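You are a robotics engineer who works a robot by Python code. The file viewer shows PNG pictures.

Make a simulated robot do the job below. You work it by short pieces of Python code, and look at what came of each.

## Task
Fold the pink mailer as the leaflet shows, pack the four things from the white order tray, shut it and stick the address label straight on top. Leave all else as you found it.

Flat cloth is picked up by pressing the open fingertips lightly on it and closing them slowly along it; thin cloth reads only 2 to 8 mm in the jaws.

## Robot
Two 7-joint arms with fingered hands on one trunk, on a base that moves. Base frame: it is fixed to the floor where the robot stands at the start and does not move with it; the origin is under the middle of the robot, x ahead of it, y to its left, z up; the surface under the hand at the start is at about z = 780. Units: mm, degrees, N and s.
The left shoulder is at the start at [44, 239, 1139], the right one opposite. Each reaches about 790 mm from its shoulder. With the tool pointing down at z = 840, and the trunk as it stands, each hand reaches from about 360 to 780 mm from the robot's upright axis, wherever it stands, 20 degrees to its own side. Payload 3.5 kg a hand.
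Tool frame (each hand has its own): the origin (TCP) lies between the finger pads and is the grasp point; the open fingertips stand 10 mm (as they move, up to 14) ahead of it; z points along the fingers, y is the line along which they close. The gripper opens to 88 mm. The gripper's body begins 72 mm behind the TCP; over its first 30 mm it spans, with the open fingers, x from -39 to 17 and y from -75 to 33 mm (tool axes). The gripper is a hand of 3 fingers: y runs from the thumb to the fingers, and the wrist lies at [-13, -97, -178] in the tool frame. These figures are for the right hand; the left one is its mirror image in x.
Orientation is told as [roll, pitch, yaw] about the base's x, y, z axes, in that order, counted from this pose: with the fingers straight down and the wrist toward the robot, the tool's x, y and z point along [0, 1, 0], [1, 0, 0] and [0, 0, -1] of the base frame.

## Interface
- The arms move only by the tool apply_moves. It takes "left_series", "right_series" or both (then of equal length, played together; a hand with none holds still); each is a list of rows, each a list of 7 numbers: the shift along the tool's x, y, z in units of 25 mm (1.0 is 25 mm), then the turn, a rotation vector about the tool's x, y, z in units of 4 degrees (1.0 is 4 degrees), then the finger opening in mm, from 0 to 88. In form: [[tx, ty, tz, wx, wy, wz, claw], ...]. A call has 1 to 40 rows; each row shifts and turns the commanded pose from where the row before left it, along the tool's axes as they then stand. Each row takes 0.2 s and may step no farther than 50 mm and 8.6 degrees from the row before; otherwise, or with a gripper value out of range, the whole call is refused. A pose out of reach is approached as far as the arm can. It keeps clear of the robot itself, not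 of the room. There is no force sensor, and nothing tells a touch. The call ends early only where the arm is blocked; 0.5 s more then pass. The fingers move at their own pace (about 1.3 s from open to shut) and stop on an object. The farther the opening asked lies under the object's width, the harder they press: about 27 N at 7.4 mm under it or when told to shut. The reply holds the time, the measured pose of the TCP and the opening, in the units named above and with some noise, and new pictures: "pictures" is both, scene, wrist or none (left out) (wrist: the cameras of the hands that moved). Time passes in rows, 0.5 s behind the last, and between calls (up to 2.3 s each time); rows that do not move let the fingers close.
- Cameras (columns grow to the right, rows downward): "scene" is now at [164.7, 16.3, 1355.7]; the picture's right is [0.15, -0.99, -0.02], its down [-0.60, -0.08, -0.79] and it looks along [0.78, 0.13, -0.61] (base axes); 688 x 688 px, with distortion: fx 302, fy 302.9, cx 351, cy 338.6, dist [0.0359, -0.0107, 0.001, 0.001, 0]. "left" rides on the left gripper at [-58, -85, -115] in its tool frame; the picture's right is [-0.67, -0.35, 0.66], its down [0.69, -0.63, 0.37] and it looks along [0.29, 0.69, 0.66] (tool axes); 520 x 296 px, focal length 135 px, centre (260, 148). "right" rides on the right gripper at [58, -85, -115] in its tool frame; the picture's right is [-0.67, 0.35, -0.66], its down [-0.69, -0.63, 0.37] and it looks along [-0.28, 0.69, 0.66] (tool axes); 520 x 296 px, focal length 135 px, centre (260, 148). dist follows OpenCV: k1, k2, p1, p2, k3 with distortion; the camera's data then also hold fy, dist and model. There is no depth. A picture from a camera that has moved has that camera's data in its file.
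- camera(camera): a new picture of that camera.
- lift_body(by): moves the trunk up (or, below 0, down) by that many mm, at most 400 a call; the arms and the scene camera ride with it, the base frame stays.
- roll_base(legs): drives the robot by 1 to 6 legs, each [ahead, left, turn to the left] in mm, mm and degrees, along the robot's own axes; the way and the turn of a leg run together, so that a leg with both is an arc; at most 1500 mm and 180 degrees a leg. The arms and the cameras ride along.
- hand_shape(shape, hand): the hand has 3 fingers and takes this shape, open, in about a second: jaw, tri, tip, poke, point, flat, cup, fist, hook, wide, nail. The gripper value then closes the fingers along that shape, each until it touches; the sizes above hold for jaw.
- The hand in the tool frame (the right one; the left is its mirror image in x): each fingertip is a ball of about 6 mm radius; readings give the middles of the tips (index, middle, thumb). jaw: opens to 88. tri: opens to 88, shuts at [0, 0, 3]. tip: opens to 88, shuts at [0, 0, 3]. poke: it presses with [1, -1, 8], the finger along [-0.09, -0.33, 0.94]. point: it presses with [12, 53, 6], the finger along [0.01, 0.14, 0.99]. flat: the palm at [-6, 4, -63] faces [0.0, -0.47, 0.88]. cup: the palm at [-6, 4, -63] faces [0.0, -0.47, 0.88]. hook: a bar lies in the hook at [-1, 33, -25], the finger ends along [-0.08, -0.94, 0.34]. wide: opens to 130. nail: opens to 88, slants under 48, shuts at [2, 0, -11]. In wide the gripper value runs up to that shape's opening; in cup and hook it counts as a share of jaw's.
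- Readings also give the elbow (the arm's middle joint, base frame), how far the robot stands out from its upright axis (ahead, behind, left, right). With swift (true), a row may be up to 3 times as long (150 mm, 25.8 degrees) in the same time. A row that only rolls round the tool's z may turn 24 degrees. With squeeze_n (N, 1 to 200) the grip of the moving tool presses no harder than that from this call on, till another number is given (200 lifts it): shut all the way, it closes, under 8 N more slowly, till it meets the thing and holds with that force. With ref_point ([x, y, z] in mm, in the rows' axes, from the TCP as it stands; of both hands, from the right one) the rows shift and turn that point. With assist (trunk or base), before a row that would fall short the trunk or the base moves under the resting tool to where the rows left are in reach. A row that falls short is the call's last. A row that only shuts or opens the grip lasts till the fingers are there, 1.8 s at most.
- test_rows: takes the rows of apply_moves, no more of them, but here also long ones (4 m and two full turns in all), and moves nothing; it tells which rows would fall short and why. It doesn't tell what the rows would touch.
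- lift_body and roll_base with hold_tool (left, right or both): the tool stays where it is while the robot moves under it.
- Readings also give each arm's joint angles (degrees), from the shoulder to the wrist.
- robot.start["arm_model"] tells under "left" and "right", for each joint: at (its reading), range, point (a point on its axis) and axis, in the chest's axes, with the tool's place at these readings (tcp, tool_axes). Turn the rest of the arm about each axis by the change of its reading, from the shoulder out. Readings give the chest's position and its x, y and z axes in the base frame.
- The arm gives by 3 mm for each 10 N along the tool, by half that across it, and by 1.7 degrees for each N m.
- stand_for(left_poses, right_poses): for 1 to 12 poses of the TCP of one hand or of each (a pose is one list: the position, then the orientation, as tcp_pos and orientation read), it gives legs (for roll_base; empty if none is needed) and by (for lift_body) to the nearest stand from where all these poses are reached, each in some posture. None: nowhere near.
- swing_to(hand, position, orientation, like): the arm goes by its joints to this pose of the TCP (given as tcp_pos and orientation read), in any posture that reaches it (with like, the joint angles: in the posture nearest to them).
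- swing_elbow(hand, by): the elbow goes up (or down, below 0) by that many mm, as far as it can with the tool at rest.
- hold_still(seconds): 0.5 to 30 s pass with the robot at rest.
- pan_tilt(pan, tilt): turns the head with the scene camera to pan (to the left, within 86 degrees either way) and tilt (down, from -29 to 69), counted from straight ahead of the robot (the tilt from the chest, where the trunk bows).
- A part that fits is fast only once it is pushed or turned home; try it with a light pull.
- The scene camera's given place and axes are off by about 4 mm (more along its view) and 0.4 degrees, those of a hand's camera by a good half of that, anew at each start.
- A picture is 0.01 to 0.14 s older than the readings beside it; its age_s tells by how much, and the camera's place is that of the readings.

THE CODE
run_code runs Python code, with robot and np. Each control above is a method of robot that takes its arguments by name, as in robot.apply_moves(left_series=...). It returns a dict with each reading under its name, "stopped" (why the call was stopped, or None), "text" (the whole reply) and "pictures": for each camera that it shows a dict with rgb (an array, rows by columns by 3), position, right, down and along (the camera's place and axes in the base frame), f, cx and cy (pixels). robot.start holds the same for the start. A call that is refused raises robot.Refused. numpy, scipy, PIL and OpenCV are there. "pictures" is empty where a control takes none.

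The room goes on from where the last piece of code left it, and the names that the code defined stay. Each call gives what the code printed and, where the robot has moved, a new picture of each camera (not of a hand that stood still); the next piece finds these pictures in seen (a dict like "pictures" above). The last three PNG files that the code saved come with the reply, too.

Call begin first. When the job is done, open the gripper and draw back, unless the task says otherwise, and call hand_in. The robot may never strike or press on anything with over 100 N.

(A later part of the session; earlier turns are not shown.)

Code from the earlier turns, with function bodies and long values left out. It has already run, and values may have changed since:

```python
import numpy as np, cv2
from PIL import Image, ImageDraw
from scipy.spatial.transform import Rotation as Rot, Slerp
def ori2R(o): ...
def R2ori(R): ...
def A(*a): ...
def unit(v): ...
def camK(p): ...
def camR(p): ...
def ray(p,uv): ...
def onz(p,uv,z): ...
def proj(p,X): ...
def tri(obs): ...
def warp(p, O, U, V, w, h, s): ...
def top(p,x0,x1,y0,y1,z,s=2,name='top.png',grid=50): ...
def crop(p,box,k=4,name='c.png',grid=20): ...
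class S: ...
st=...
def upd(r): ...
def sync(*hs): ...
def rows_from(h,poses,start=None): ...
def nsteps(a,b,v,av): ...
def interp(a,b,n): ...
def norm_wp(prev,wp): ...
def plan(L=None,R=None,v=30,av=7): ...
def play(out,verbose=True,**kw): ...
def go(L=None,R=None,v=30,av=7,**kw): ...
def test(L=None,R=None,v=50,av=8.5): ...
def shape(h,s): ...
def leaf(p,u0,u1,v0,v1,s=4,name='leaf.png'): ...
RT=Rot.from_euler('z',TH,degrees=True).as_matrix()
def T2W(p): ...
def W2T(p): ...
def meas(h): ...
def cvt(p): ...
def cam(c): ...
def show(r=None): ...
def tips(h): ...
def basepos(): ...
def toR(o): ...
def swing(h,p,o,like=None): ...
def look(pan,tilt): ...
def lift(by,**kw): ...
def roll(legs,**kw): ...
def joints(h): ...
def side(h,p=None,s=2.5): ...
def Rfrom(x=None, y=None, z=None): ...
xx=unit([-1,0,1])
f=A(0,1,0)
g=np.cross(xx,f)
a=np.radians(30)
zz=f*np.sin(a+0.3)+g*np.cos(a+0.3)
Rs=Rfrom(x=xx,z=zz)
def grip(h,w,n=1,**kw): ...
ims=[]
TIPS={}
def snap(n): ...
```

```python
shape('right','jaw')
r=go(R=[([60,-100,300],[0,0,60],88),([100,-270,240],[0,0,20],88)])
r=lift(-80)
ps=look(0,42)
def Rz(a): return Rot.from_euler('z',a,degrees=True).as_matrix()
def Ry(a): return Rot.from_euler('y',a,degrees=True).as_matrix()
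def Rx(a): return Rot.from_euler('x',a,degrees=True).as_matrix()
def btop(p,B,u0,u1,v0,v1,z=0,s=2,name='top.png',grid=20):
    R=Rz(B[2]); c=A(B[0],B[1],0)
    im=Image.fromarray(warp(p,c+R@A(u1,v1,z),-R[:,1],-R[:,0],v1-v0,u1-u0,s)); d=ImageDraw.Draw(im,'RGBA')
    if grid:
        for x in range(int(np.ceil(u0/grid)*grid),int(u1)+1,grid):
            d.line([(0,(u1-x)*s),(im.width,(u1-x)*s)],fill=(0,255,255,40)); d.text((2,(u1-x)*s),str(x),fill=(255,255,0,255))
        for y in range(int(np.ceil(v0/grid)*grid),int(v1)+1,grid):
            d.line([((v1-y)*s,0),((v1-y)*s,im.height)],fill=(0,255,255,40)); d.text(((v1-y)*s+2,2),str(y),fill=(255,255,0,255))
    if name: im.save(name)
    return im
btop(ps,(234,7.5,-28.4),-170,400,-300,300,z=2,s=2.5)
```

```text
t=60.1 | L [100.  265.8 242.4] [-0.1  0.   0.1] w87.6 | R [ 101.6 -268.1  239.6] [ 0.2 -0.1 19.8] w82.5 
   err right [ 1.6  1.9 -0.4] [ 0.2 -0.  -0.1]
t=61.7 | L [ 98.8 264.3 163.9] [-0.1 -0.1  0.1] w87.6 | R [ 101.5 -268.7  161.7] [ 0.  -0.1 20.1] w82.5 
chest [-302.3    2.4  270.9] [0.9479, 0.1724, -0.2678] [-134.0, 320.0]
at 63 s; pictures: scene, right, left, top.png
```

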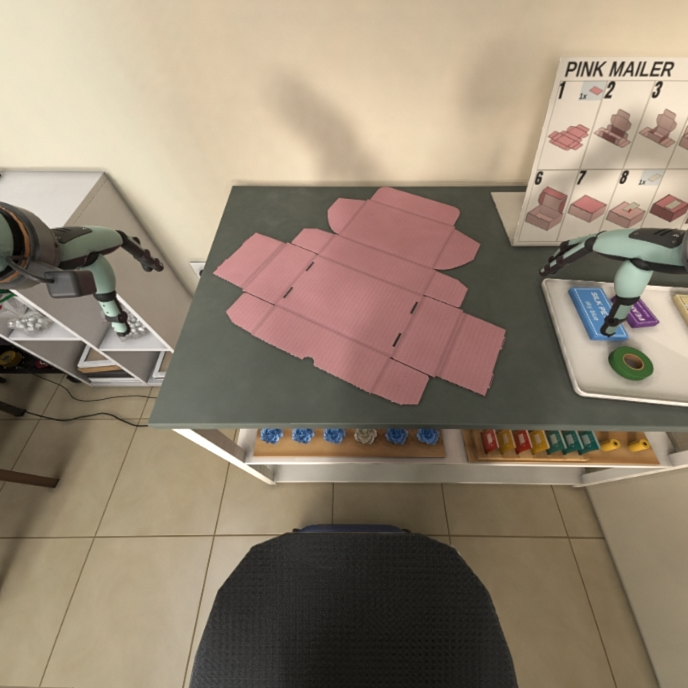

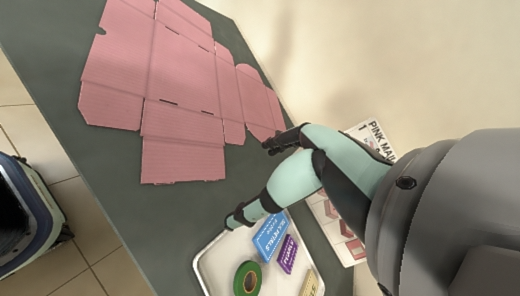

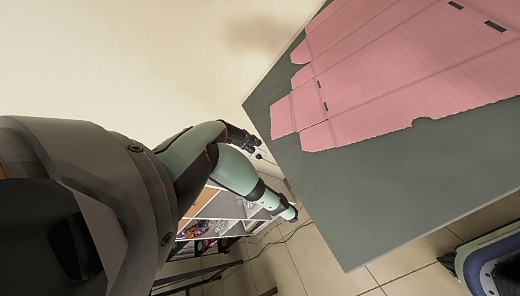

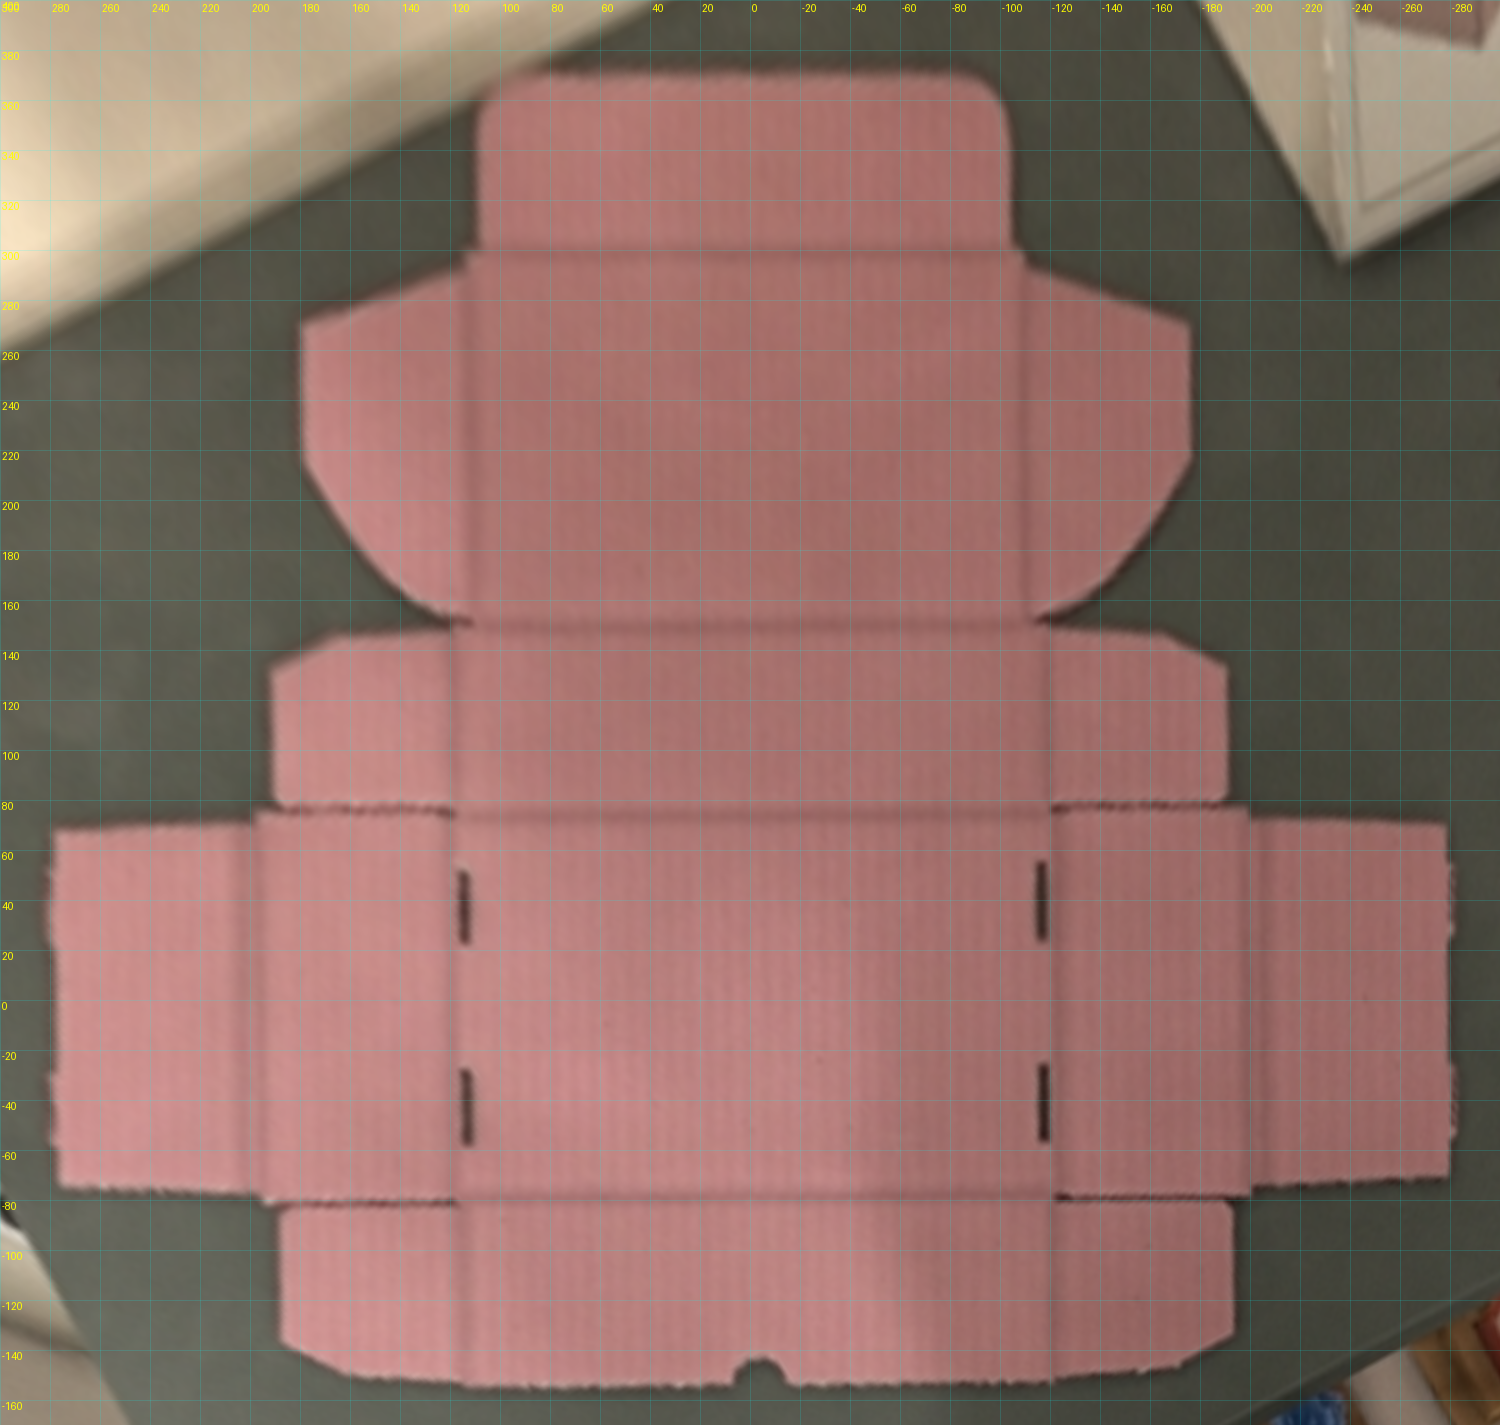

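```python
B=A(231.5,7,-28.2)
def bw(*p,B_=None):
    b=B if B_ is None else B_
    return A(b[0],b[1],0)+Rz(b[2])@A(*p)
def wb(p): return (A(p)-A(B[0],B[1],0))@Rz(B[2])
def bR(o,B_=None): return Rz((B if B_ is None else B_)[2])@toR(o)
r=go(L=[(bw(0,85,120),bR([0,0,-27]),40),(bw(0,85,22),None,40)],R=[(bw(0,-85,120),bR([0,0,43]),40),(bw(0,-85,22),None,40)])
for z in (20,18,16,15,14,13,12):
    go(L=[bw(0,85,z)],R=[bw(0,-85,z)],verbose=False)
    print(z,[ (round(meas(h)[0][2],1),st.r[h+'_fingertips'],tips(h)[:,2]) for h in ('left','right')])
```

```text
t=65.6 | L [212.6 145.9 133.5] [ -0.3  -0.1 -36.9] w51.3 | R [ 170.1 -112.8  129. ] [-0.1  0.  15.8] w49.1 
   err left [-59.1  64.  111.5] [-0.3  0.1 18.2]
   err right [-21.2 -44.9 107. ] [-0.1 -0.   1. ]
20 [(np.float64(131.2), [[-4.3, 28.2, 4.2], [8.7, 26.5, 3.3], [0.3, -26.4, 2.7]], array([127.1, 127.9, 128.5])), (np.float64(126.3), [[4.9, 23.7, 3.2], [-8.6, 25.6, 3.4], [0.9, -20.7, 1.9]], array([123.1, 122.9, 124.4]))]
18 [(np.float64(129.2), [[-4.8, 25.7, 3.9], [8.6, 25.6, 2.4], [1.0, -27.3, 0.9]], array([125.4, 126.8, 128.2])), (np.float64(123.9), [[5.2, 26.0, 4.1], [-8.6, 25.6, 3.4], [-1.0, -25.9, 3.0]], array([119.8, 120.5, 120.9]))]
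16 [(np.float64(127.0), [[-4.8, 25.7, 3.9], [8.6, 25.6, 2.4], [1.0, -27.3, 0.9]], array([123.2, 124.6, 126. ])), (np.float64(122.5), [[5.2, 26.0, 4.1], [-8.6, 25.6, 3.4], [-1.0, -25.9, 3.0]], array([118.4, 119.1, 119.5]))]
15 [(np.float64(126.6), [[-4.8, 25.7, 3.9], [8.6, 25.6, 2.4], [1.0, -27.3, 0.9]], array([122.8, 124.2, 125.6])), (np.float64(121.6), [[5.2, 26.0, 4.1], [-8.6, 25.6, 3.4], [-1.0, -25.9, 3.0]], array([117.5, 118.2, 118.6]))]
14 [(np.float64(125.7), [[-4.8, 25.7, 3.9], [8.6, 25.6, 2.4], [1.0, -27.3, 0.9]], array([121.9, 123.3, 124.7])), (np.float64(119.5), [[5.2, 26.0, 4.1], [-8.6, 25.6, 3.4], [-1.0, -25.9, 3.0]], array([115.4, 116.1, 116.5]))]
13 [(np.float64(124.9), [[-4.8, 25.7, 3.9], [8.6, 25.6, 2.4], [1.0, -27.3, 0.9]], array([121.1, 122.5, 123.9])), (np.float64(119.8), [[5.2, 26.0, 4.1], [-8.6, 25.6, 3.4], [-1.0, -25.9, 3.0]], array([115.7, 116.4, 116.8]))]
12 [(np.float64(123.8), [[-4.8, 25.7, 3.9], [8.6, 25.6, 2.4], [1.0, -27.3, 0.9]], array([120. , 121.4, 122.8])), (np.float64(118.9), [[5.2, 26.0, 4.1], [-8.6, 25.6, 3.4], [-1.0, -25.9, 3.0]], array([114.8, 115.5, 115.9]))]
at 70 s; pictures: scene, right, left
```

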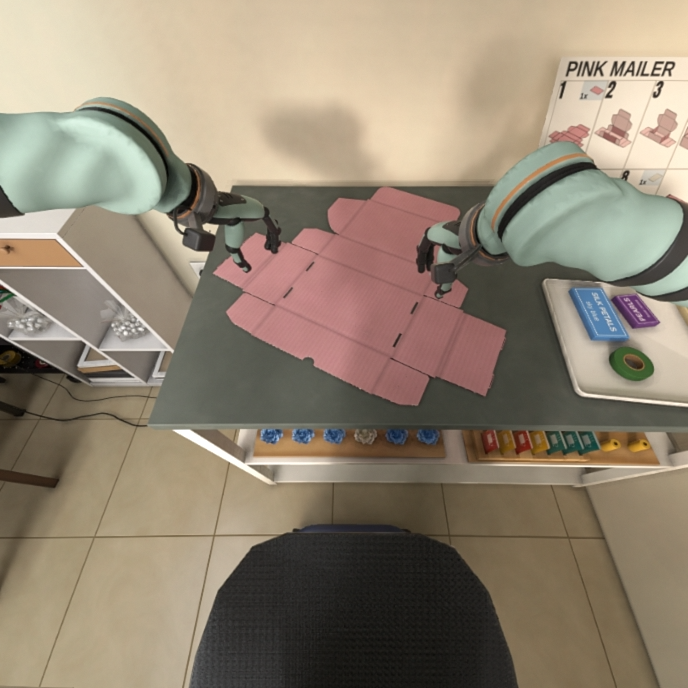

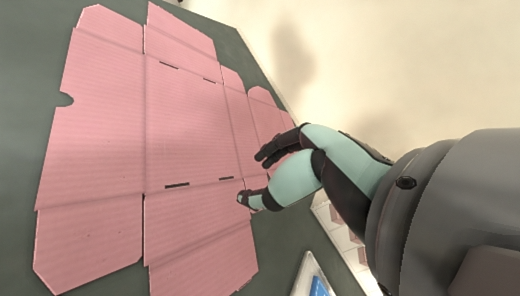

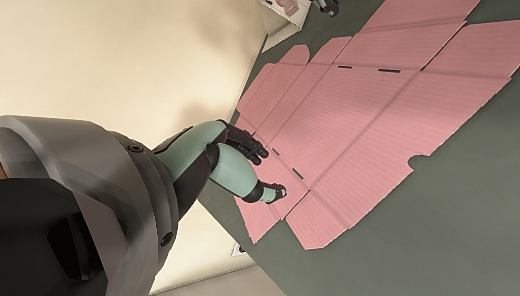

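```python
sync()
print(joints('left'),joints('right'))
r=test(L=[(bw(0,85,120),bR([0,0,-27]),40),(bw(0,85,22),None,40)],R=[(bw(0,-85,120),bR([0,0,43]),40),(bw(0,-85,22),None,40)])
print({k:v for k,v in r.items() if k not in('text','pictures')})
print(open('now.json').read()[:1500])
```

```text
[-66.3 146.3  84.3 100.4 104.4 -48.4  35.8] [  77.6   58.6  -47.1  123.1   88.6 -104.1   92.4]
left hand would fall short: row 1, 2, 3, 4, 5 (row 1: joint 1, 2 at its end (1 is at the shoulder); short by 31.0 mm and 6.0 degrees; another posture of the arm reaches the last pose; with assist the robot looks for a place from which the rows are in reach)
left fingertips at the last pose, as now bent (base frame): [[649.0, 611.0, 798.0], [659.0, 620.0, 798.0], [615.0, 651.0, 799.0]]
right fingertips at the last pose, as now bent (base frame): [[600.0, 487.0, 797.0], [605.0, 474.0, 798.0], [554.0, 460.0, 798.0]]
{'stopped': None, 'left hand would fall short': 'row 1, 2, 3, 4, 5 (row 1: joint 1, 2 at its end (1 is at the shoulder); short by 31.0 mm and 6.0 degrees; another posture of the arm reaches the last pose; with assist the robot looks for a place from which the rows are in reach)', 'left fingertips at the last pose, as now bent (base frame)': [[649.0, 611.0, 798.0], [659.0, 620.0, 798.0], [615.0, 651.0, 799.0]], 'right fingertips at the last pose, as now bent (base frame)': [[600.0, 487.0, 797.0], [605.0, 474.0, 798.0], [554.0, 460.0, 798.0]]}
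{"scene": "pics/082_scene", "right": "pics/082_right", "left": "pics/082_left"}
at 70 s; pictures: scene
```

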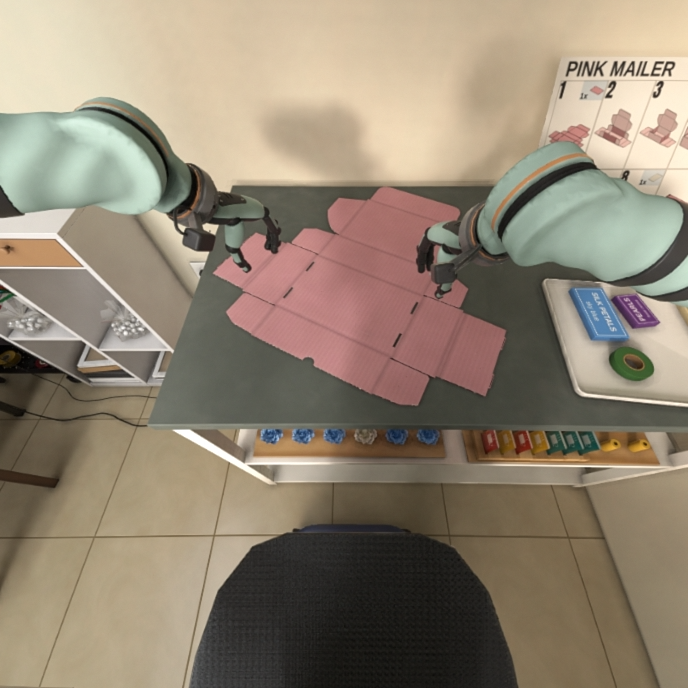

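```python
lib4 = r'''
from scipy.optimize import least_squares
AM=robot.start['arm_model']
def chest():
    return W2T(st.r['chest position']), RT.T@A(st.r['chest axes']).T
def fk(h,q,ch=None):
    m=AM[h]; R=np.eye(3); t=np.zeros(3); pts=[]; axs=[]
    for i in range(7):
        a=unit(m['axis'][i]); p=A(m['point'][i]); pts.append(R@p+t); axs.append(R@a)
        Q=Rot.from_rotvec(a*np.radians(q[i]-m['at'][i])).as_matrix()
        t=R@(p-Q@p)+t; R=R@Q
    c,C=ch or chest()
    U,_,Vt=np.linalg.svd(A(m['tool_axes']).T)
    return c+C@(R@A(m['tcp'])+t), C@R@(U@Vt), c+A(pts)@C.T, A(axs)@C.T
def ik(h,p,R,q0,ch=None,reg=0.02,margin=3,n=60):
    lo,hi=A(AM[h]['range']).T; q=np.clip(A(q0),lo+margin,hi-margin)
    for it in range(n):
        P_,Q,pts,axs=fk(h,q,ch)
        e=np.r_[p-P_,200*Rot.from_matrix(R@Q.T).as_rotvec()]
        if np.linalg.norm(e)<0.2: break
        J=np.r_[np.cross(axs,P_-pts).T,200*axs.T]
        act=np.ones(7)
        for k in range(3):
            Ja=J*act; dq=np.degrees(Ja.T@np.linalg.solve(Ja@Ja.T+100*np.eye(6),e))
            bad=((q<=lo+margin)&(dq<0))|((q>=hi-margin)&(dq>0))
            if not bad.any(): break
            act[bad]=0
        dq*=min(1,15/max(1e-9,np.abs(dq).max())); q=np.clip(q+dq,lo+margin,hi-margin)
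    return q,np.linalg.norm(e)
class Short(Exception): pass
def play(out,verbose=True,check=True,**kw):
    n=len(next(iter(out.values()))); r=None
    for i in range(0,n,40):
        args={h+'_series':rows_from(h,out[h][i:i+40]) for h in out}
        if check:
            t=robot.test_rows(**args)
            if 'fall short' in t['text']: raise Short('TEST: '+t['text'][:700])
        r=upd(robot.apply_moves(**args,**kw)); st.last=r
        for h in out:
            q=out[h][min(n,i+40)-1]; st.cmd[h]=(q[0],q[1]); st.w[h]=q[2]
        odd=[l for l in r['text'].split('\n') if 'short' in l or 'stopped' in l]
        big=any(np.linalg.norm(meas(h)[0]-st.cmd[h][0])>15 for h in out)
        if r['stopped'] or odd or big:
            sync(*out.keys()); show(); raise Short('MOVE: %s %s big=%s'%(r['stopped'],odd,big))
    if verbose:
        show()
        for h in out:
            m=meas(h); e=m[0]-st.cmd[h][0]; ea=Rot.from_matrix(m[1]@st.cmd[h][1].T).as_rotvec(degrees=True)
            print('   err',h,e,ea,'q',np.round(joints(h)).astype(int))
    return r
def test(L=None,R=None,v=50,av=8.5):
    out=plan(L,R,v,av)
    r=robot.test_rows(**{h+'_series':rows_from(h,out[h][:40]) for h in out}); print([l for l in r['text'].split('\n') if 'fingertips' not in l]); return r
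'''
open('lib4.py','w').write(lib4); exec(lib4)
for h in ('left','right'):
    P_,Q,pts,axs=fk(h,joints(h)); print(h,P_,meas(h)[0],R2ori(Q),R2ori(meas(h)[1])); print(pts)
# left postures for a pose out to the left
for tgt,o in (([-80,480,300],[0,0,0]),([0,400,300],[0,0,0]),([100,270,240],[0,0,-20])):
    for q0 in (joints('left'),joints('right')):
        q,e=ik('left',A(tgt),ori2R(o),q0); print(tgt,q,round(e,1),fk('left',q)[2][3])
```

```text
left [209.2 145.9 126.4] [211.4 148.1 123.8] [ -0.1  -0.  -36.9] [ -0.3  -0.1 -36.9]
[[-264.6  174.1  260.8]
 [-279.3  237.9  276.7]
 [-217.8  298.1  303.8]
 [ -53.1  419.8  362. ]
 [  24.2  364.6  348.7]
 [ 139.4  214.5  304.2]
 [ 165.9  194.6  260.3]]
right [ 168.3 -114.1  120.5] [ 172.3 -112.7  118.9] [-0.  -0.1 15.8] [-0.1  0.  15.8]
[[-263.8 -171.9  260.2]
 [-240.9 -234.7  269.3]
 [-176.  -295.9  255.2]
 [  -4.5 -418.7  227.7]
 [  41.3 -337.3  249.8]
 [  78.2 -152.7  298.1]
 [ 110.1 -143.7  254.3]]
[-80, 480, 300] [ -54.5   71.1  107.7  120.5  144.8 -106.3   42.8] 0.1 [-406.4  511.   305.9]
[-80, 480, 300] [ -14.7   75.4   91.2  120.   161.  -147.4   75.9] 0.0 [-315.3  538.5  230.3]
[0, 400, 300] [ -45.5   89.7  100.2  124.5  135.9 -104.5   63.5] 0.0 [-311.5  534.1  330.4]
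[0, 400, 300] [ 87.8 143.9 -49.3 128.7 141.9 -75.4  39.3] 0.0 [-370.4  471.1  412.2]
[100, 270, 240] [-48.1 114.3  85.7 122.2 118.7 -73.6  52.5] 0.0 [-195.3  509.1  380.8]
[100, 270, 240] [ 62.4 100.2 -17.7 128.1 121.  -85.8  59.6] 0.1 [-170.3  522.   340.2]
at 70 s; pictures: none, as the robot has not moved
```

```python
r=go(L=[([130,250,260],[0,0,-25],40)])
q,e=ik('left',A(130,220,260),ori2R([0,0,-25]),[80,70,-45,125,105,-100,75]); print(q,e)
q0=joints('left')
print([np.round(fk('left',q0+(q-q0)*t)[0]).tolist() for t in np.linspace(0,1,7)])
r=swing('left',[130,220,260],[0,0,-25],like=q); print(r['text'])
```

```text
t=72.0 | L [129.4 248.  258.6] [ -0.1   0.1 -24.8] w39.5 | R [ 172.  -112.5  118.4] [-0.1  0.  15.8] w37.8 
   err left [-0.6 -2.  -1.4] [-0.   0.1  0.2] q [-36 122  74 114 125 -70  44]
[ 82.7  85.3 -32.4 122.3 120.6 -96.9  65.4] 0.01382266771332306
[[128.0, 247.0, 264.0], [122.0, 296.0, 277.0], [116.0, 326.0, 278.0], [116.0, 331.0, 270.0], [122.0, 310.0, 261.0], [129.0, 269.0, 256.0], [130.0, 220.0, 260.0]]
t=76.1 | L [130.1 221.1 261.1] [ -0.    0.1 -24.8] w39.5 | R [ 170.1 -112.1  118.5] [-0.1  0.  15.8] w37.8 
time: 76.1
left_tcp_pos: [468.7, 745.4, 1041.1]
left_orientation: [0.0, 0.1, -14.7]
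left_width: 39.5
left_shape: jaw
left_fingertips: [[-4.8, 25.7, 3.9], [8.6, 25.6, 2.4], [1.0, -27.3, 0.9]]
left_joint angles: [85.7, 86.4, -34.0, 122.6, 122.1, -97.0, 65.9]
left_elbow: [193.7, 976.9, 1108.9]
right_tcp_pos: [566.8, 424.4, 898.5]
right_orientation: [-0.1, 0.0, 26.0]
right_width: 37.8
right_shape: jaw
right_fingertips: [[5.2, 26.0, 4.1], [-8.6, 25.6, 3.4], [-1.0, -25.9, 3.0]]
right_joint angles: [77.7, 58.6, -46.7, 123.3, 89.0, -104.7, 92.7]
right_elbow: [450.4, 90.3, 1006.4]
trunk travel left (down, up): [-134.0, 320.0]
robot x, y, heading: [29.5, 445.5, 10.3]
stands out: [582.0, 253.0, 562.0, 489.0]
chest position: [85.2, 455.3, 1047.8]
chest axes: [[0.9467, 0.1719, -0.2723], [-0.1788, 0.9839, -0.0005], [0.2678, 0.0491, 0.9622]]
head pan, tilt: [0.1, 42.0]
at 76 s; pictures: scene, left
```

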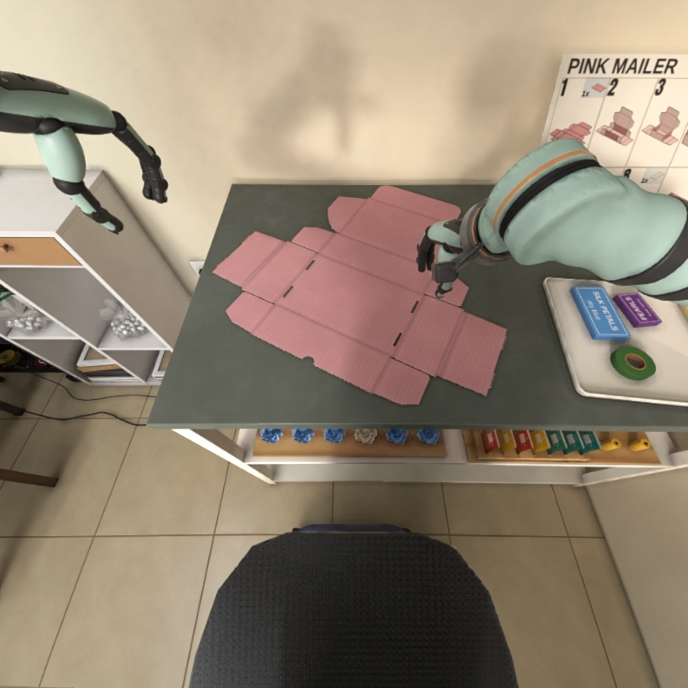

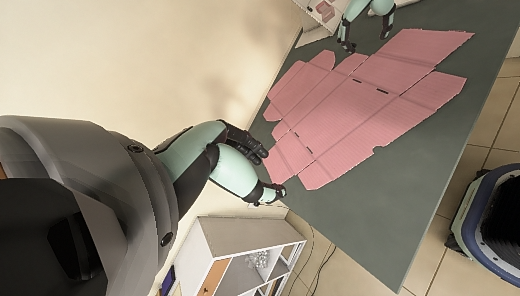

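```python
r=go(L=[(bw(0,85,120),bR([0,0,-27]),40),(bw(0,85,22),None,40)],R=[(bw(0,-85,120),bR([0,0,43]),40),(bw(0,-85,22),None,40)])
def tl(h): return '%s z%.1f tips %s tz %s'%(h[0],meas(h)[0][2],st.r[h+'_fingertips'],tips(h)[:,2])
for z in (18,16,14,13,12):
    go(L=[bw(0,85,z)],R=[bw(0,-85,z)],verbose=False)
    print(z,tl('left'),tl('right'))
```

```text
t=79.8 | L [271.9  80.   22.1] [ -0.3  -0.1 -55.4] w39.5 | R [189.4 -67.4  21. ] [-0.1  0.2 14.7] w37.9 
   err left [ 0.2 -1.9  0.1] [-0.3  0.2 -0.2] q [ 72  41 -43  83  92 -76  13]
   err right [-1.9  0.5 -1. ] [-0.1  0.2 -0.1] q [ 72  46 -55 114  70 -98  92]
18 l z17.5 tips [[-4.8, 25.7, 3.9], [8.6, 25.6, 2.4], [1.0, -27.3, 0.9]] tz [13.6 15.1 16.6] r z16.0 tips [[5.2, 26.0, 4.1], [-8.6, 25.6, 3.4], [-1.0, -25.9, 3.0]] tz [11.8 12.5 13.1]
16 l z15.3 tips [[-4.8, 25.7, 3.9], [8.6, 25.6, 2.4], [1.0, -27.3, 0.9]] tz [11.4 12.9 14.4] r z14.3 tips [[5.2, 26.0, 4.1], [-8.6, 25.6, 3.4], [-1.0, -25.9, 3.0]] tz [10.1 10.8 11.4]
14 l z13.8 tips [[-4.8, 25.7, 3.9], [8.6, 25.6, 2.4], [1.0, -27.3, 0.9]] tz [10.  11.5 12.8] r z12.5 tips [[5.2, 26.0, 4.1], [-8.6, 25.6, 3.4], [-1.0, -25.9, 3.0]] tz [8.3 9.  9.6]
13 l z13.6 tips [[-4.8, 25.7, 3.9], [8.6, 25.6, 2.4], [1.0, -27.3, 0.9]] tz [ 9.8 11.3 12.6] r z12.3 tips [[5.8, 26.6, 2.8], [-8.6, 25.6, 3.4], [-1.0, -25.9, 3.0]] tz [9.5 8.9 9.3]
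12 l z13.4 tips [[-4.8, 25.7, 3.9], [8.6, 25.6, 2.4], [1.0, -27.3, 0.9]] tz [ 9.6 11.1 12.4] r z12.2 tips [[5.2, 24.8, 3.1], [-8.6, 25.6, 3.4], [-0.6, -25.7, 1.8]] tz [ 9.   8.7 10.5]
at 82 s; pictures: scene, right, left
```

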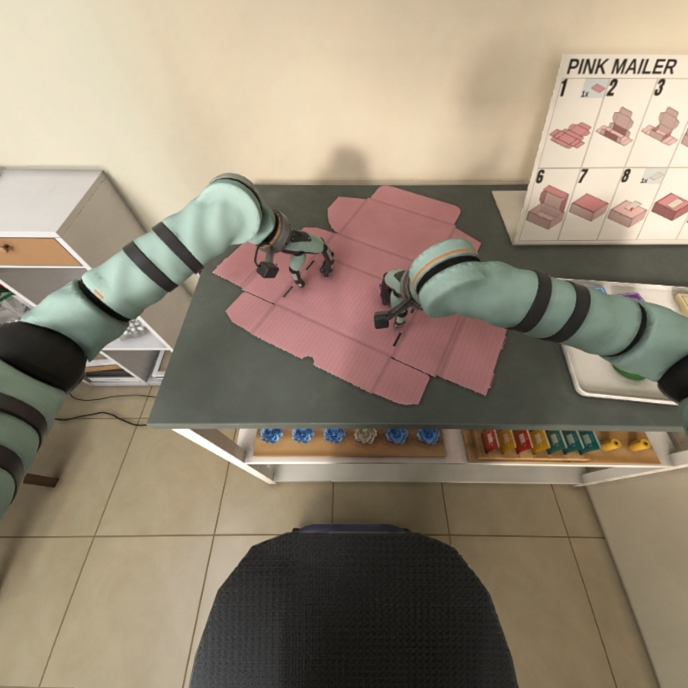

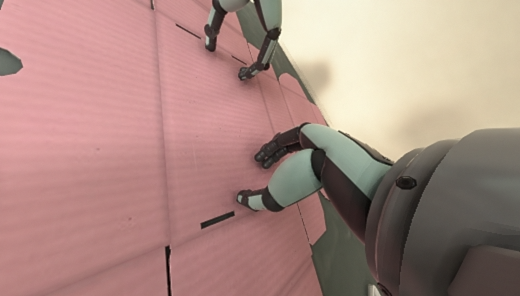

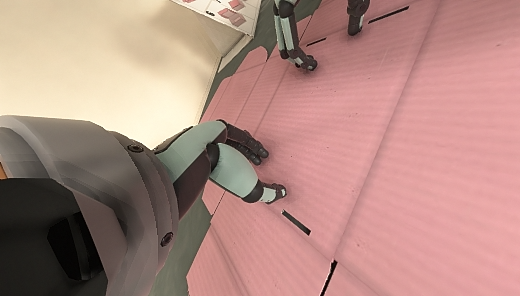

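```python
def carry(B1,n=None,hs=('left','right'),v=10,av=3):
    global B
    B1=A(B1); n=n or int(np.ceil(max(np.linalg.norm((B1-B)[:2])/v,abs(B1[2]-B[2])/av)))
    loc={h:(wb(st.cmd[h][0]),Rz(-B[2])@st.cmd[h][1]) for h in hs}
    out={h:[(bw(loc[h][0],B_=B+(B1-B)*t),Rz((B+(B1-B)*t)[2])@loc[h][1],st.w[h]) for t in np.arange(1,n+1)/n] for h in hs}
    r=play(out); B=B1; return r
go(L=[bw(0,85,11.5)],R=[bw(0,-85,10.8)],verbose=False)
carry([185,5,-24]); print(tl('left'),tl('right'))
ps=cam('scene'); btop(ps,B,-170,400,-300,300,z=2,s=1.6)
```

```text
t=84.5 | L [220.6  81.3  12. ] [  0.3  -0.2 -51.1] w41.3 | R [150.4 -72.7  13. ] [ 0.1  0.  18.8] w37.7 
   err left [ 1.  -1.3  0.5] [ 0.  -0.4 -0. ] q [ 65  45 -43 100  84 -78  28]
   err right [-0.1 -0.1  2.2] [ 0.1  0.  -0.1] q [ 68  49 -56 123  68 -98  92]
l z12.0 tips [[-4.8, 25.7, 3.9], [8.6, 25.6, 2.4], [-1.1, -28.8, 1.7]] tz [ 8.2  9.7 10.2] r z13.0 tips [[5.4, 26.6, 3.3], [-9.0, 24.3, 2.3], [0.3, -21.5, 2.4]] tz [ 9.7 10.7 10.6]
at 84 s; pictures: scene, right, left, top.png
```

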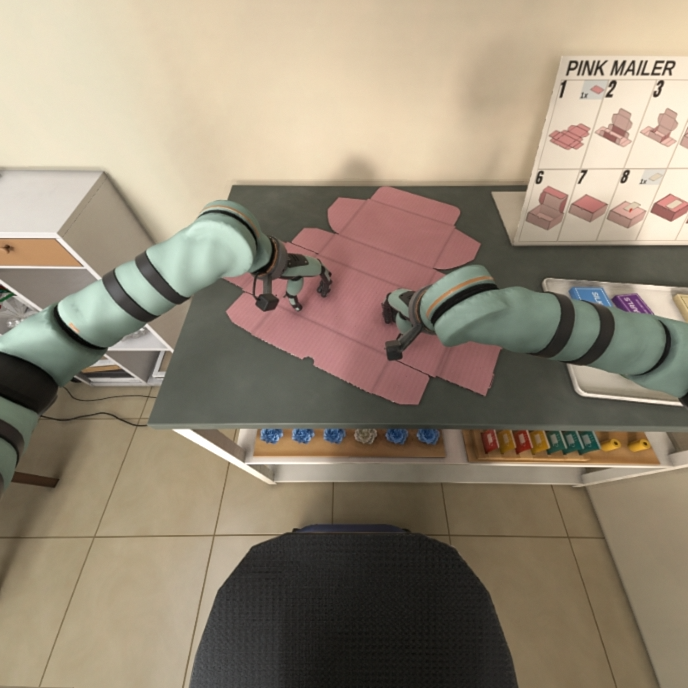

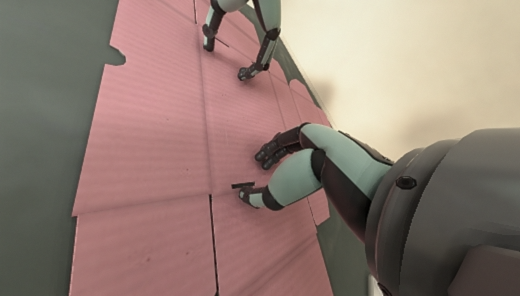

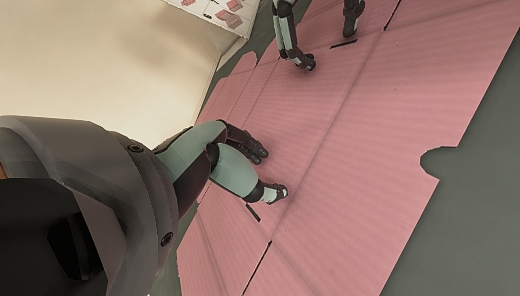

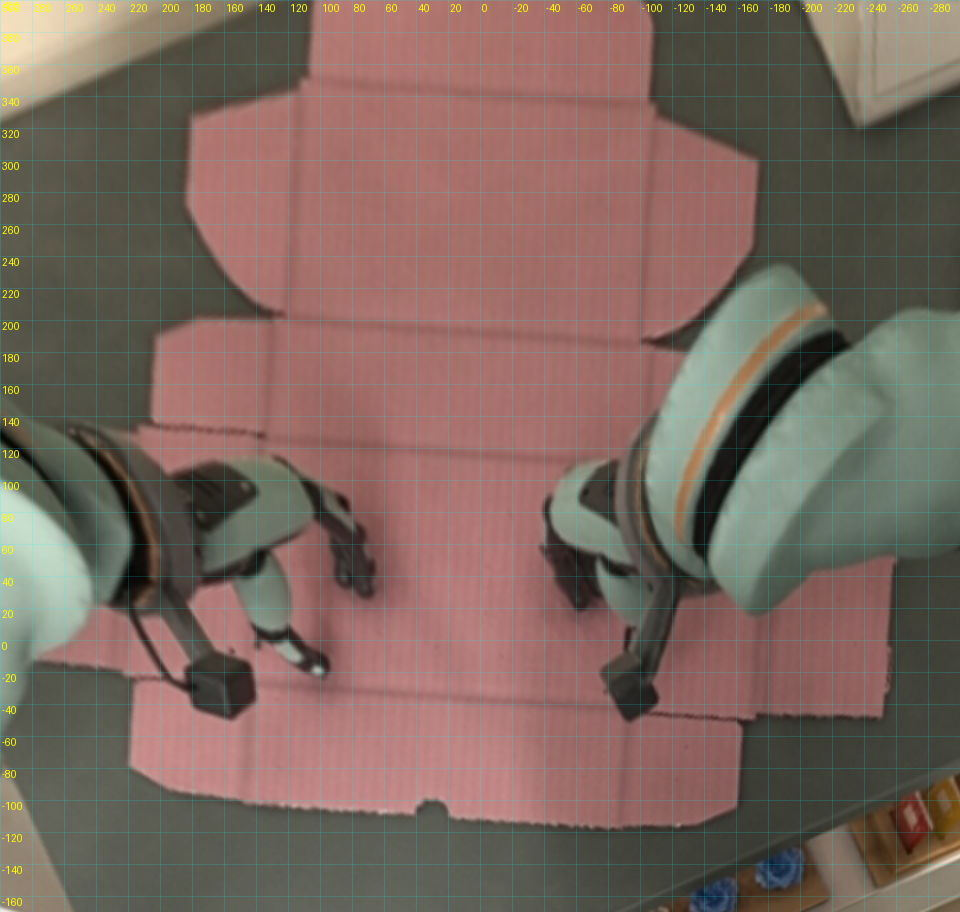

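```python
B=A(231.5,7,-28.2)
go(L=[st.cmd['left'][0]+A(0,0,60)],R=[st.cmd['right'][0]+A(0,0,60)],verbose=False)
go(L=[(A(170,150,90),[0,0,-45])],R=[(A(120,-130,90),[0,0,20])])
shape('left','flat'); shape('right','flat'); robot.hold_still(seconds=1)
upd(robot.hold_still(seconds=0.5))
print(st.r['left_fingertips'],st.r['right_fingertips'])
pl=cam('left'); pr=cam('right')
Image.fromarray(np.vstack([pl['rgb'],pr['rgb']])).resize((1040,1184),Image.BICUBIC).save('a.png')
```

```text
t=86.4 | L [169.9 147.   88.3] [ -0.1   0.1 -45.2] w41.2 | R [ 118.5 -131.7   87.8] [ 0.1 -0.2 19.7] w40.1 
   err left [-0.1 -3.  -1.7] [ 0.   0.1 -0.1] q [ 64  63 -37 118  95 -82  41]
   err right [-1.5 -1.7 -2.2] [ 0.2 -0.2 -0.2] q [ 70  65 -47 135  84 -99  92]
[[-9.3, 77.6, -16.8], [8.6, 88.6, -15.9], [-34.5, 47.0, -39.2]] [[11.0, 79.8, -19.9], [-8.8, 88.3, -15.7], [34.8, 46.9, -39.3]]
at 90 s; pictures: scene, right, left, a.png
```

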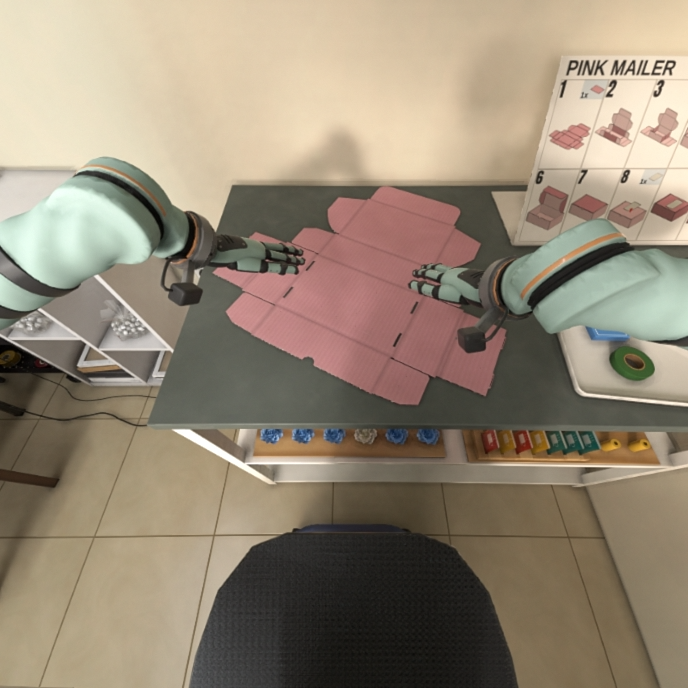

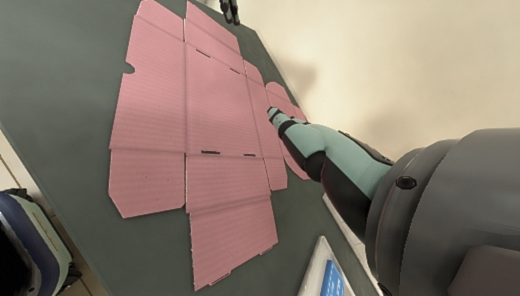

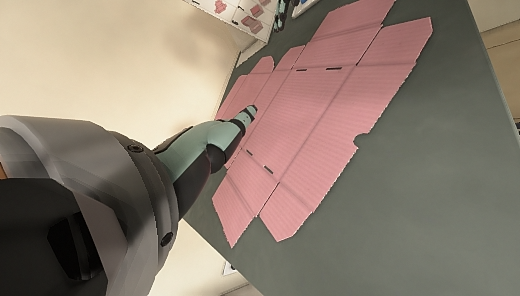

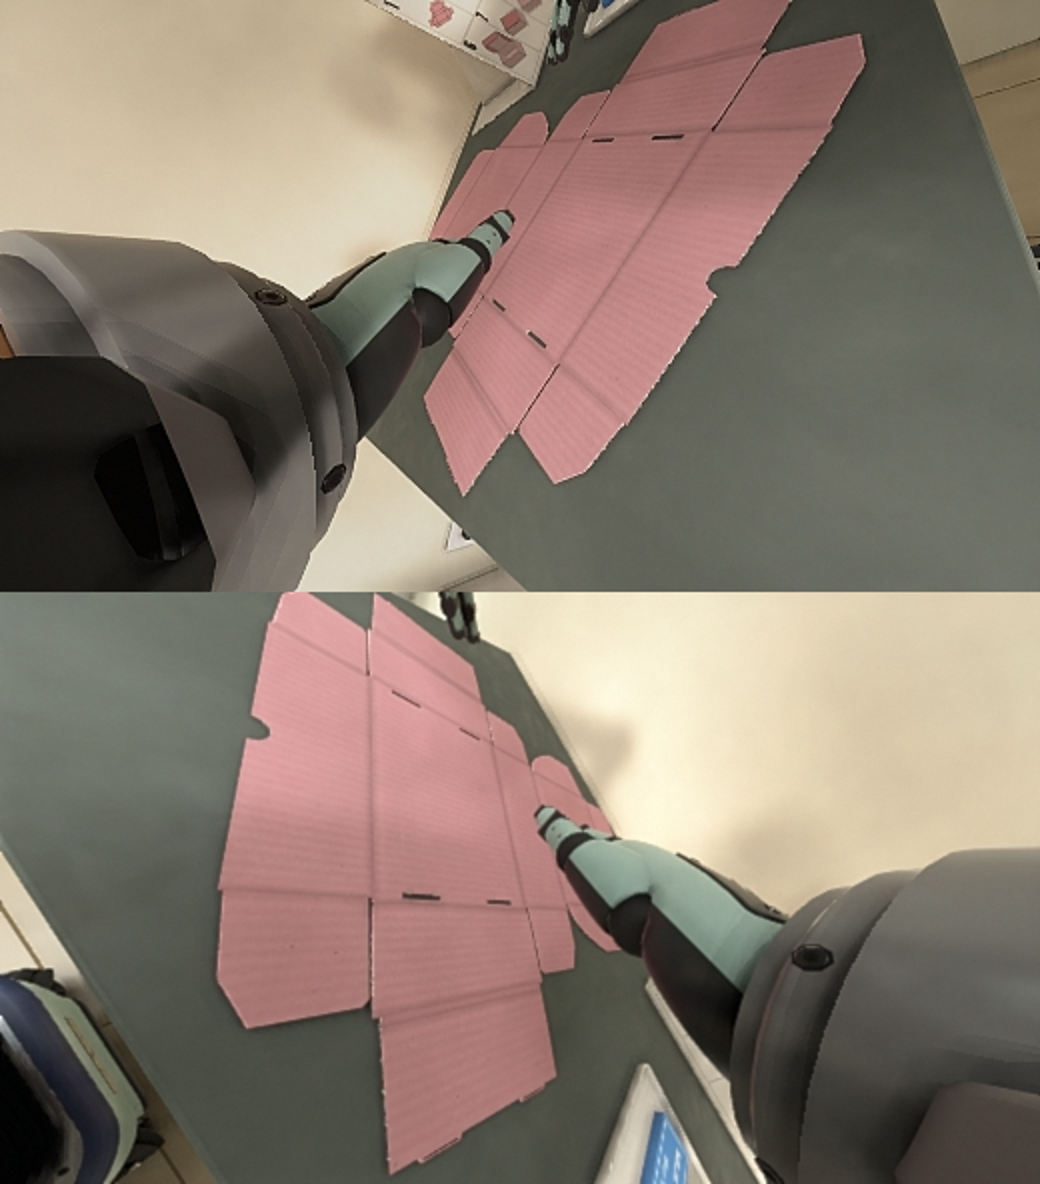

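```python
def at(X,R,tp,w=None):
    R=toR(R); return (A(X)-R@A(tp),R,w)
FL={'left':A(0,83,-16.5),'right':A(0,84,-17.5)}
def fl(h,u,v,z,yaw): return at(bw(u,v,z),bR([0,-10,yaw]),FL[h])
go(L=[fl('left',0,90,60,-20),fl('left',0,90,16,-20)],R=[fl('right',0,-90,60,40),fl('right',0,-90,16,40)])
for z in (12,10,8,6,4):
    go(L=[fl('left',0,90,z,-20)],R=[fl('right',0,-90,z,40)],verbose=False)
    print(z,round(st.cmd['left'][0][2],1),tl('left'),round(st.cmd['right'][0][2],1),tl('right'))
```

```text
t=91.1 | L [221.6 142.6 -15.9] [ -0.1 -10.2 -48.4] w0.0 | R [108.6 -88.  -16.8] [ -0.1 -10.   11.8] w0.0 
   err left [ 0.2 -2.5 -1.2] [-0.2 -0.1 -0.2] q [ 49  51 -34 103  79 -62  14]
   err right [-2.4  0.6 -1. ] [-0.1 -0.  -0.1] q [  58   50  -62  134   46 -104  109]
12 -18.7 l z-19.6 tips [[-9.3, 77.6, -16.8], [8.6, 88.6, -15.9], [-34.5, 47.0, -39.2]] tz [10.7 11.7 27.4] -19.8 r z-20.6 tips [[11.0, 79.8, -19.9], [-8.8, 88.3, -15.7], [34.8, 46.9, -39.3]] tz [12.7 10.1 26.1]
10 -20.7 l z-20.5 tips [[-9.3, 77.6, -16.8], [8.6, 88.6, -15.9], [-34.5, 47.0, -39.2]] tz [ 9.8 10.8 26.5] -21.8 r z-22.4 tips [[11.0, 79.8, -19.9], [-8.8, 88.3, -15.7], [34.8, 46.9, -39.3]] tz [11.   8.4 24.3]
8 -22.7 l z-23.1 tips [[-8.8, 79.2, -18.1], [8.6, 88.6, -15.9], [-34.5, 47.0, -39.2]] tz [ 8.9  8.4 23.9] -23.8 r z-24.6 tips [[11.0, 79.8, -19.9], [-9.4, 90.3, -16.7], [34.8, 46.9, -39.3]] tz [ 9.   7.7 22.3]
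6 -24.7 l z-24.6 tips [[-8.8, 79.2, -18.1], [9.0, 88.8, -16.8], [-34.5, 47.0, -39.2]] tz [ 7.5  8.  22.4] -25.8 r z-25.3 tips [[9.8, 81.1, -19.4], [-8.8, 89.5, -18.3], [34.8, 46.9, -39.3]] tz [ 8.1  8.6 21.6]
4 -26.7 l z-25.9 tips [[-9.2, 80.8, -19.9], [9.5, 90.4, -17.7], [-34.5, 47.0, -39.2]] tz [ 8.4  8.  21.1] -27.8 r z-27.8 tips [[10.0, 81.2, -20.8], [-8.8, 89.5, -18.3], [34.8, 46.9, -39.3]] tz [ 7.7  6.8 19.3]
at 94 s; pictures: scene, right, left
```

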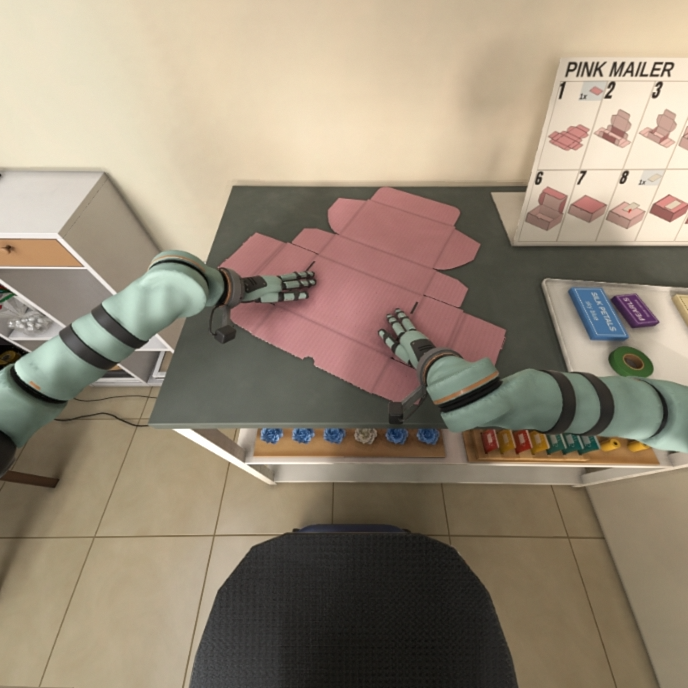

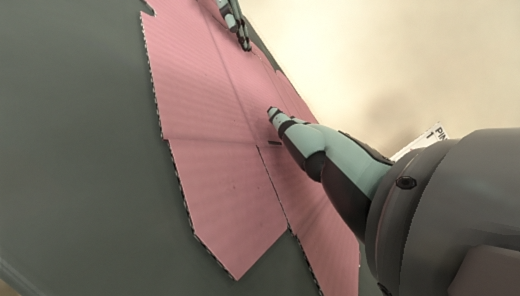

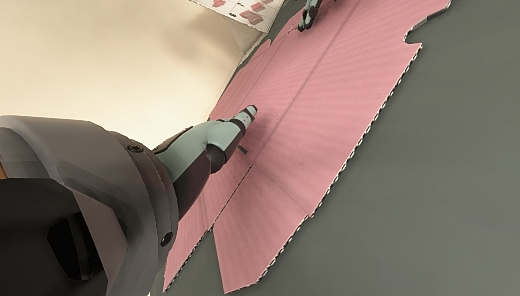

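```python
go(L=[fl('left',0,90,1,-20)],R=[fl('right',0,-90,1,40)],verbose=False)
carry([206,7,-26],v=6); print(tl('left'),tl('right'))
ps=cam('scene'); btop(ps,B,-170,400,-300,300,z=2,s=1.6)
```

```text
t=96.6 | L [191.1 144.5 -27.8] [  0.  -10.9 -45.8] w80.7 | R [ 88.6 -92.7 -27.5] [  0.1 -11.3  13.7] w80.3 
   err left [ 0.4 -0.1  1.9] [-0.6 -0.6  0.1] q [ 44  52 -33 110  72 -60  20]
   err right [-0.7  0.5  3.3] [ 0.4 -1.2 -0.2] q [  54   52  -64  137   40 -101  107]
l z-27.8 tips [[-10.2, 80.2, -21.1], [10.4, 90.1, -18.1], [-34.5, 47.0, -39.2]] tz [ 8.1  7.  19.6] r z-27.5 tips [[10.2, 81.0, -19.9], [-9.1, 89.6, -17.1], [34.8, 46.9, -39.3]] tz [ 7.9  6.8 20.3]
at 97 s; pictures: scene, right, left, top.png
```

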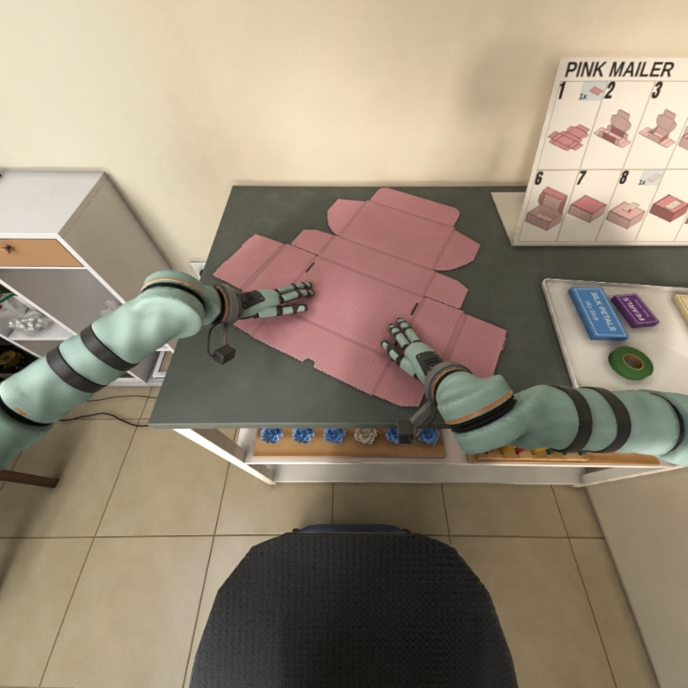

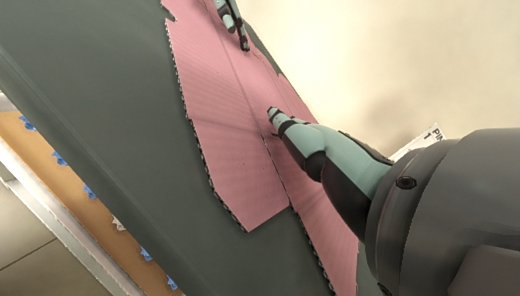

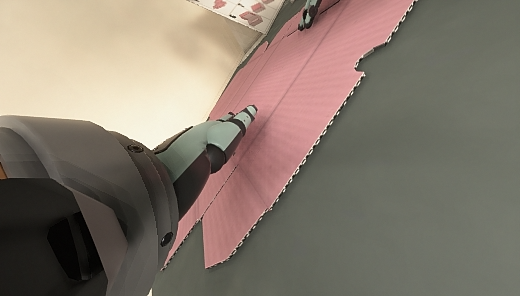

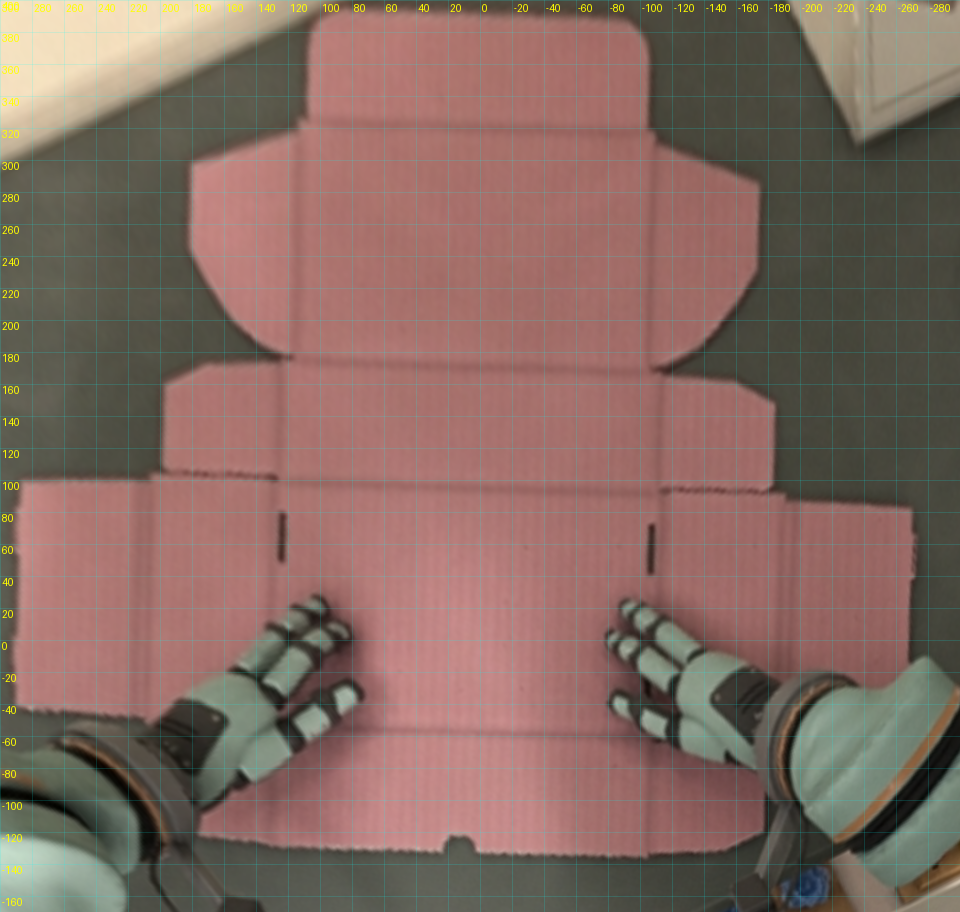

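```python
B=A(228.5,6,-27.6)
go(L=[st.cmd['left'][0]+A(0,0,70)],R=[st.cmd['right'][0]+A(0,0,70)],verbose=False)
go(R=[(A(150,-170,70),[0,-10,50])])
shape('left','nail'); grip('left',44); 
go(L=[(bw(-150,50,70),bR([0,0,0]))])
print(st.r['left_fingertips'])
# right camera looking along box +v at the thumb
def campose(h,pos,target,px=(170,150),up=(0,0,1)):
    p=robot.start['pictures'][h]; tp,tR=A(robot.start[h+'_tcp_pos']),ori2R(robot.start[h+'_orientation'])
    c=tR.T@(A(p['position'])-tp); d=tR.T@ray(p,[px])[0]
    return c,d
c,d=campose('right',0,0); print(c,d)
```

```text
t=99.4 | L [192.2 142.1  39.3] [  0.1  -9.9 -46.1] w80.7 | R [ 148.7 -169.9   69.1] [  0.1 -10.4  50.2] w80.3 
   err right [-1.3  0.1 -0.9] [ 0.4 -0.2  0.3] q [ 61  81 -48 125  88 -46  24]
t=103.7 | L [120.1 118.   68.6] [ -0.   -0.2 -27.3] w43.8 | R [ 148.4 -169.8   68.7] [  0.1 -10.2  50.1] w80.3 
   err left [ 1.4 -1.8 -1.4] [-0.1 -0.2  0.2] q [  62   58  -41  133   81 -100   81]
[[-1.2, 27.9, -10.9], [6.8, -3.2, -38.8], [0.1, -27.8, -10.8]]
[  59.   -86.3 -113.9] [0.1 0.4 0.9]
at 104 s; pictures: scene, right, left
```

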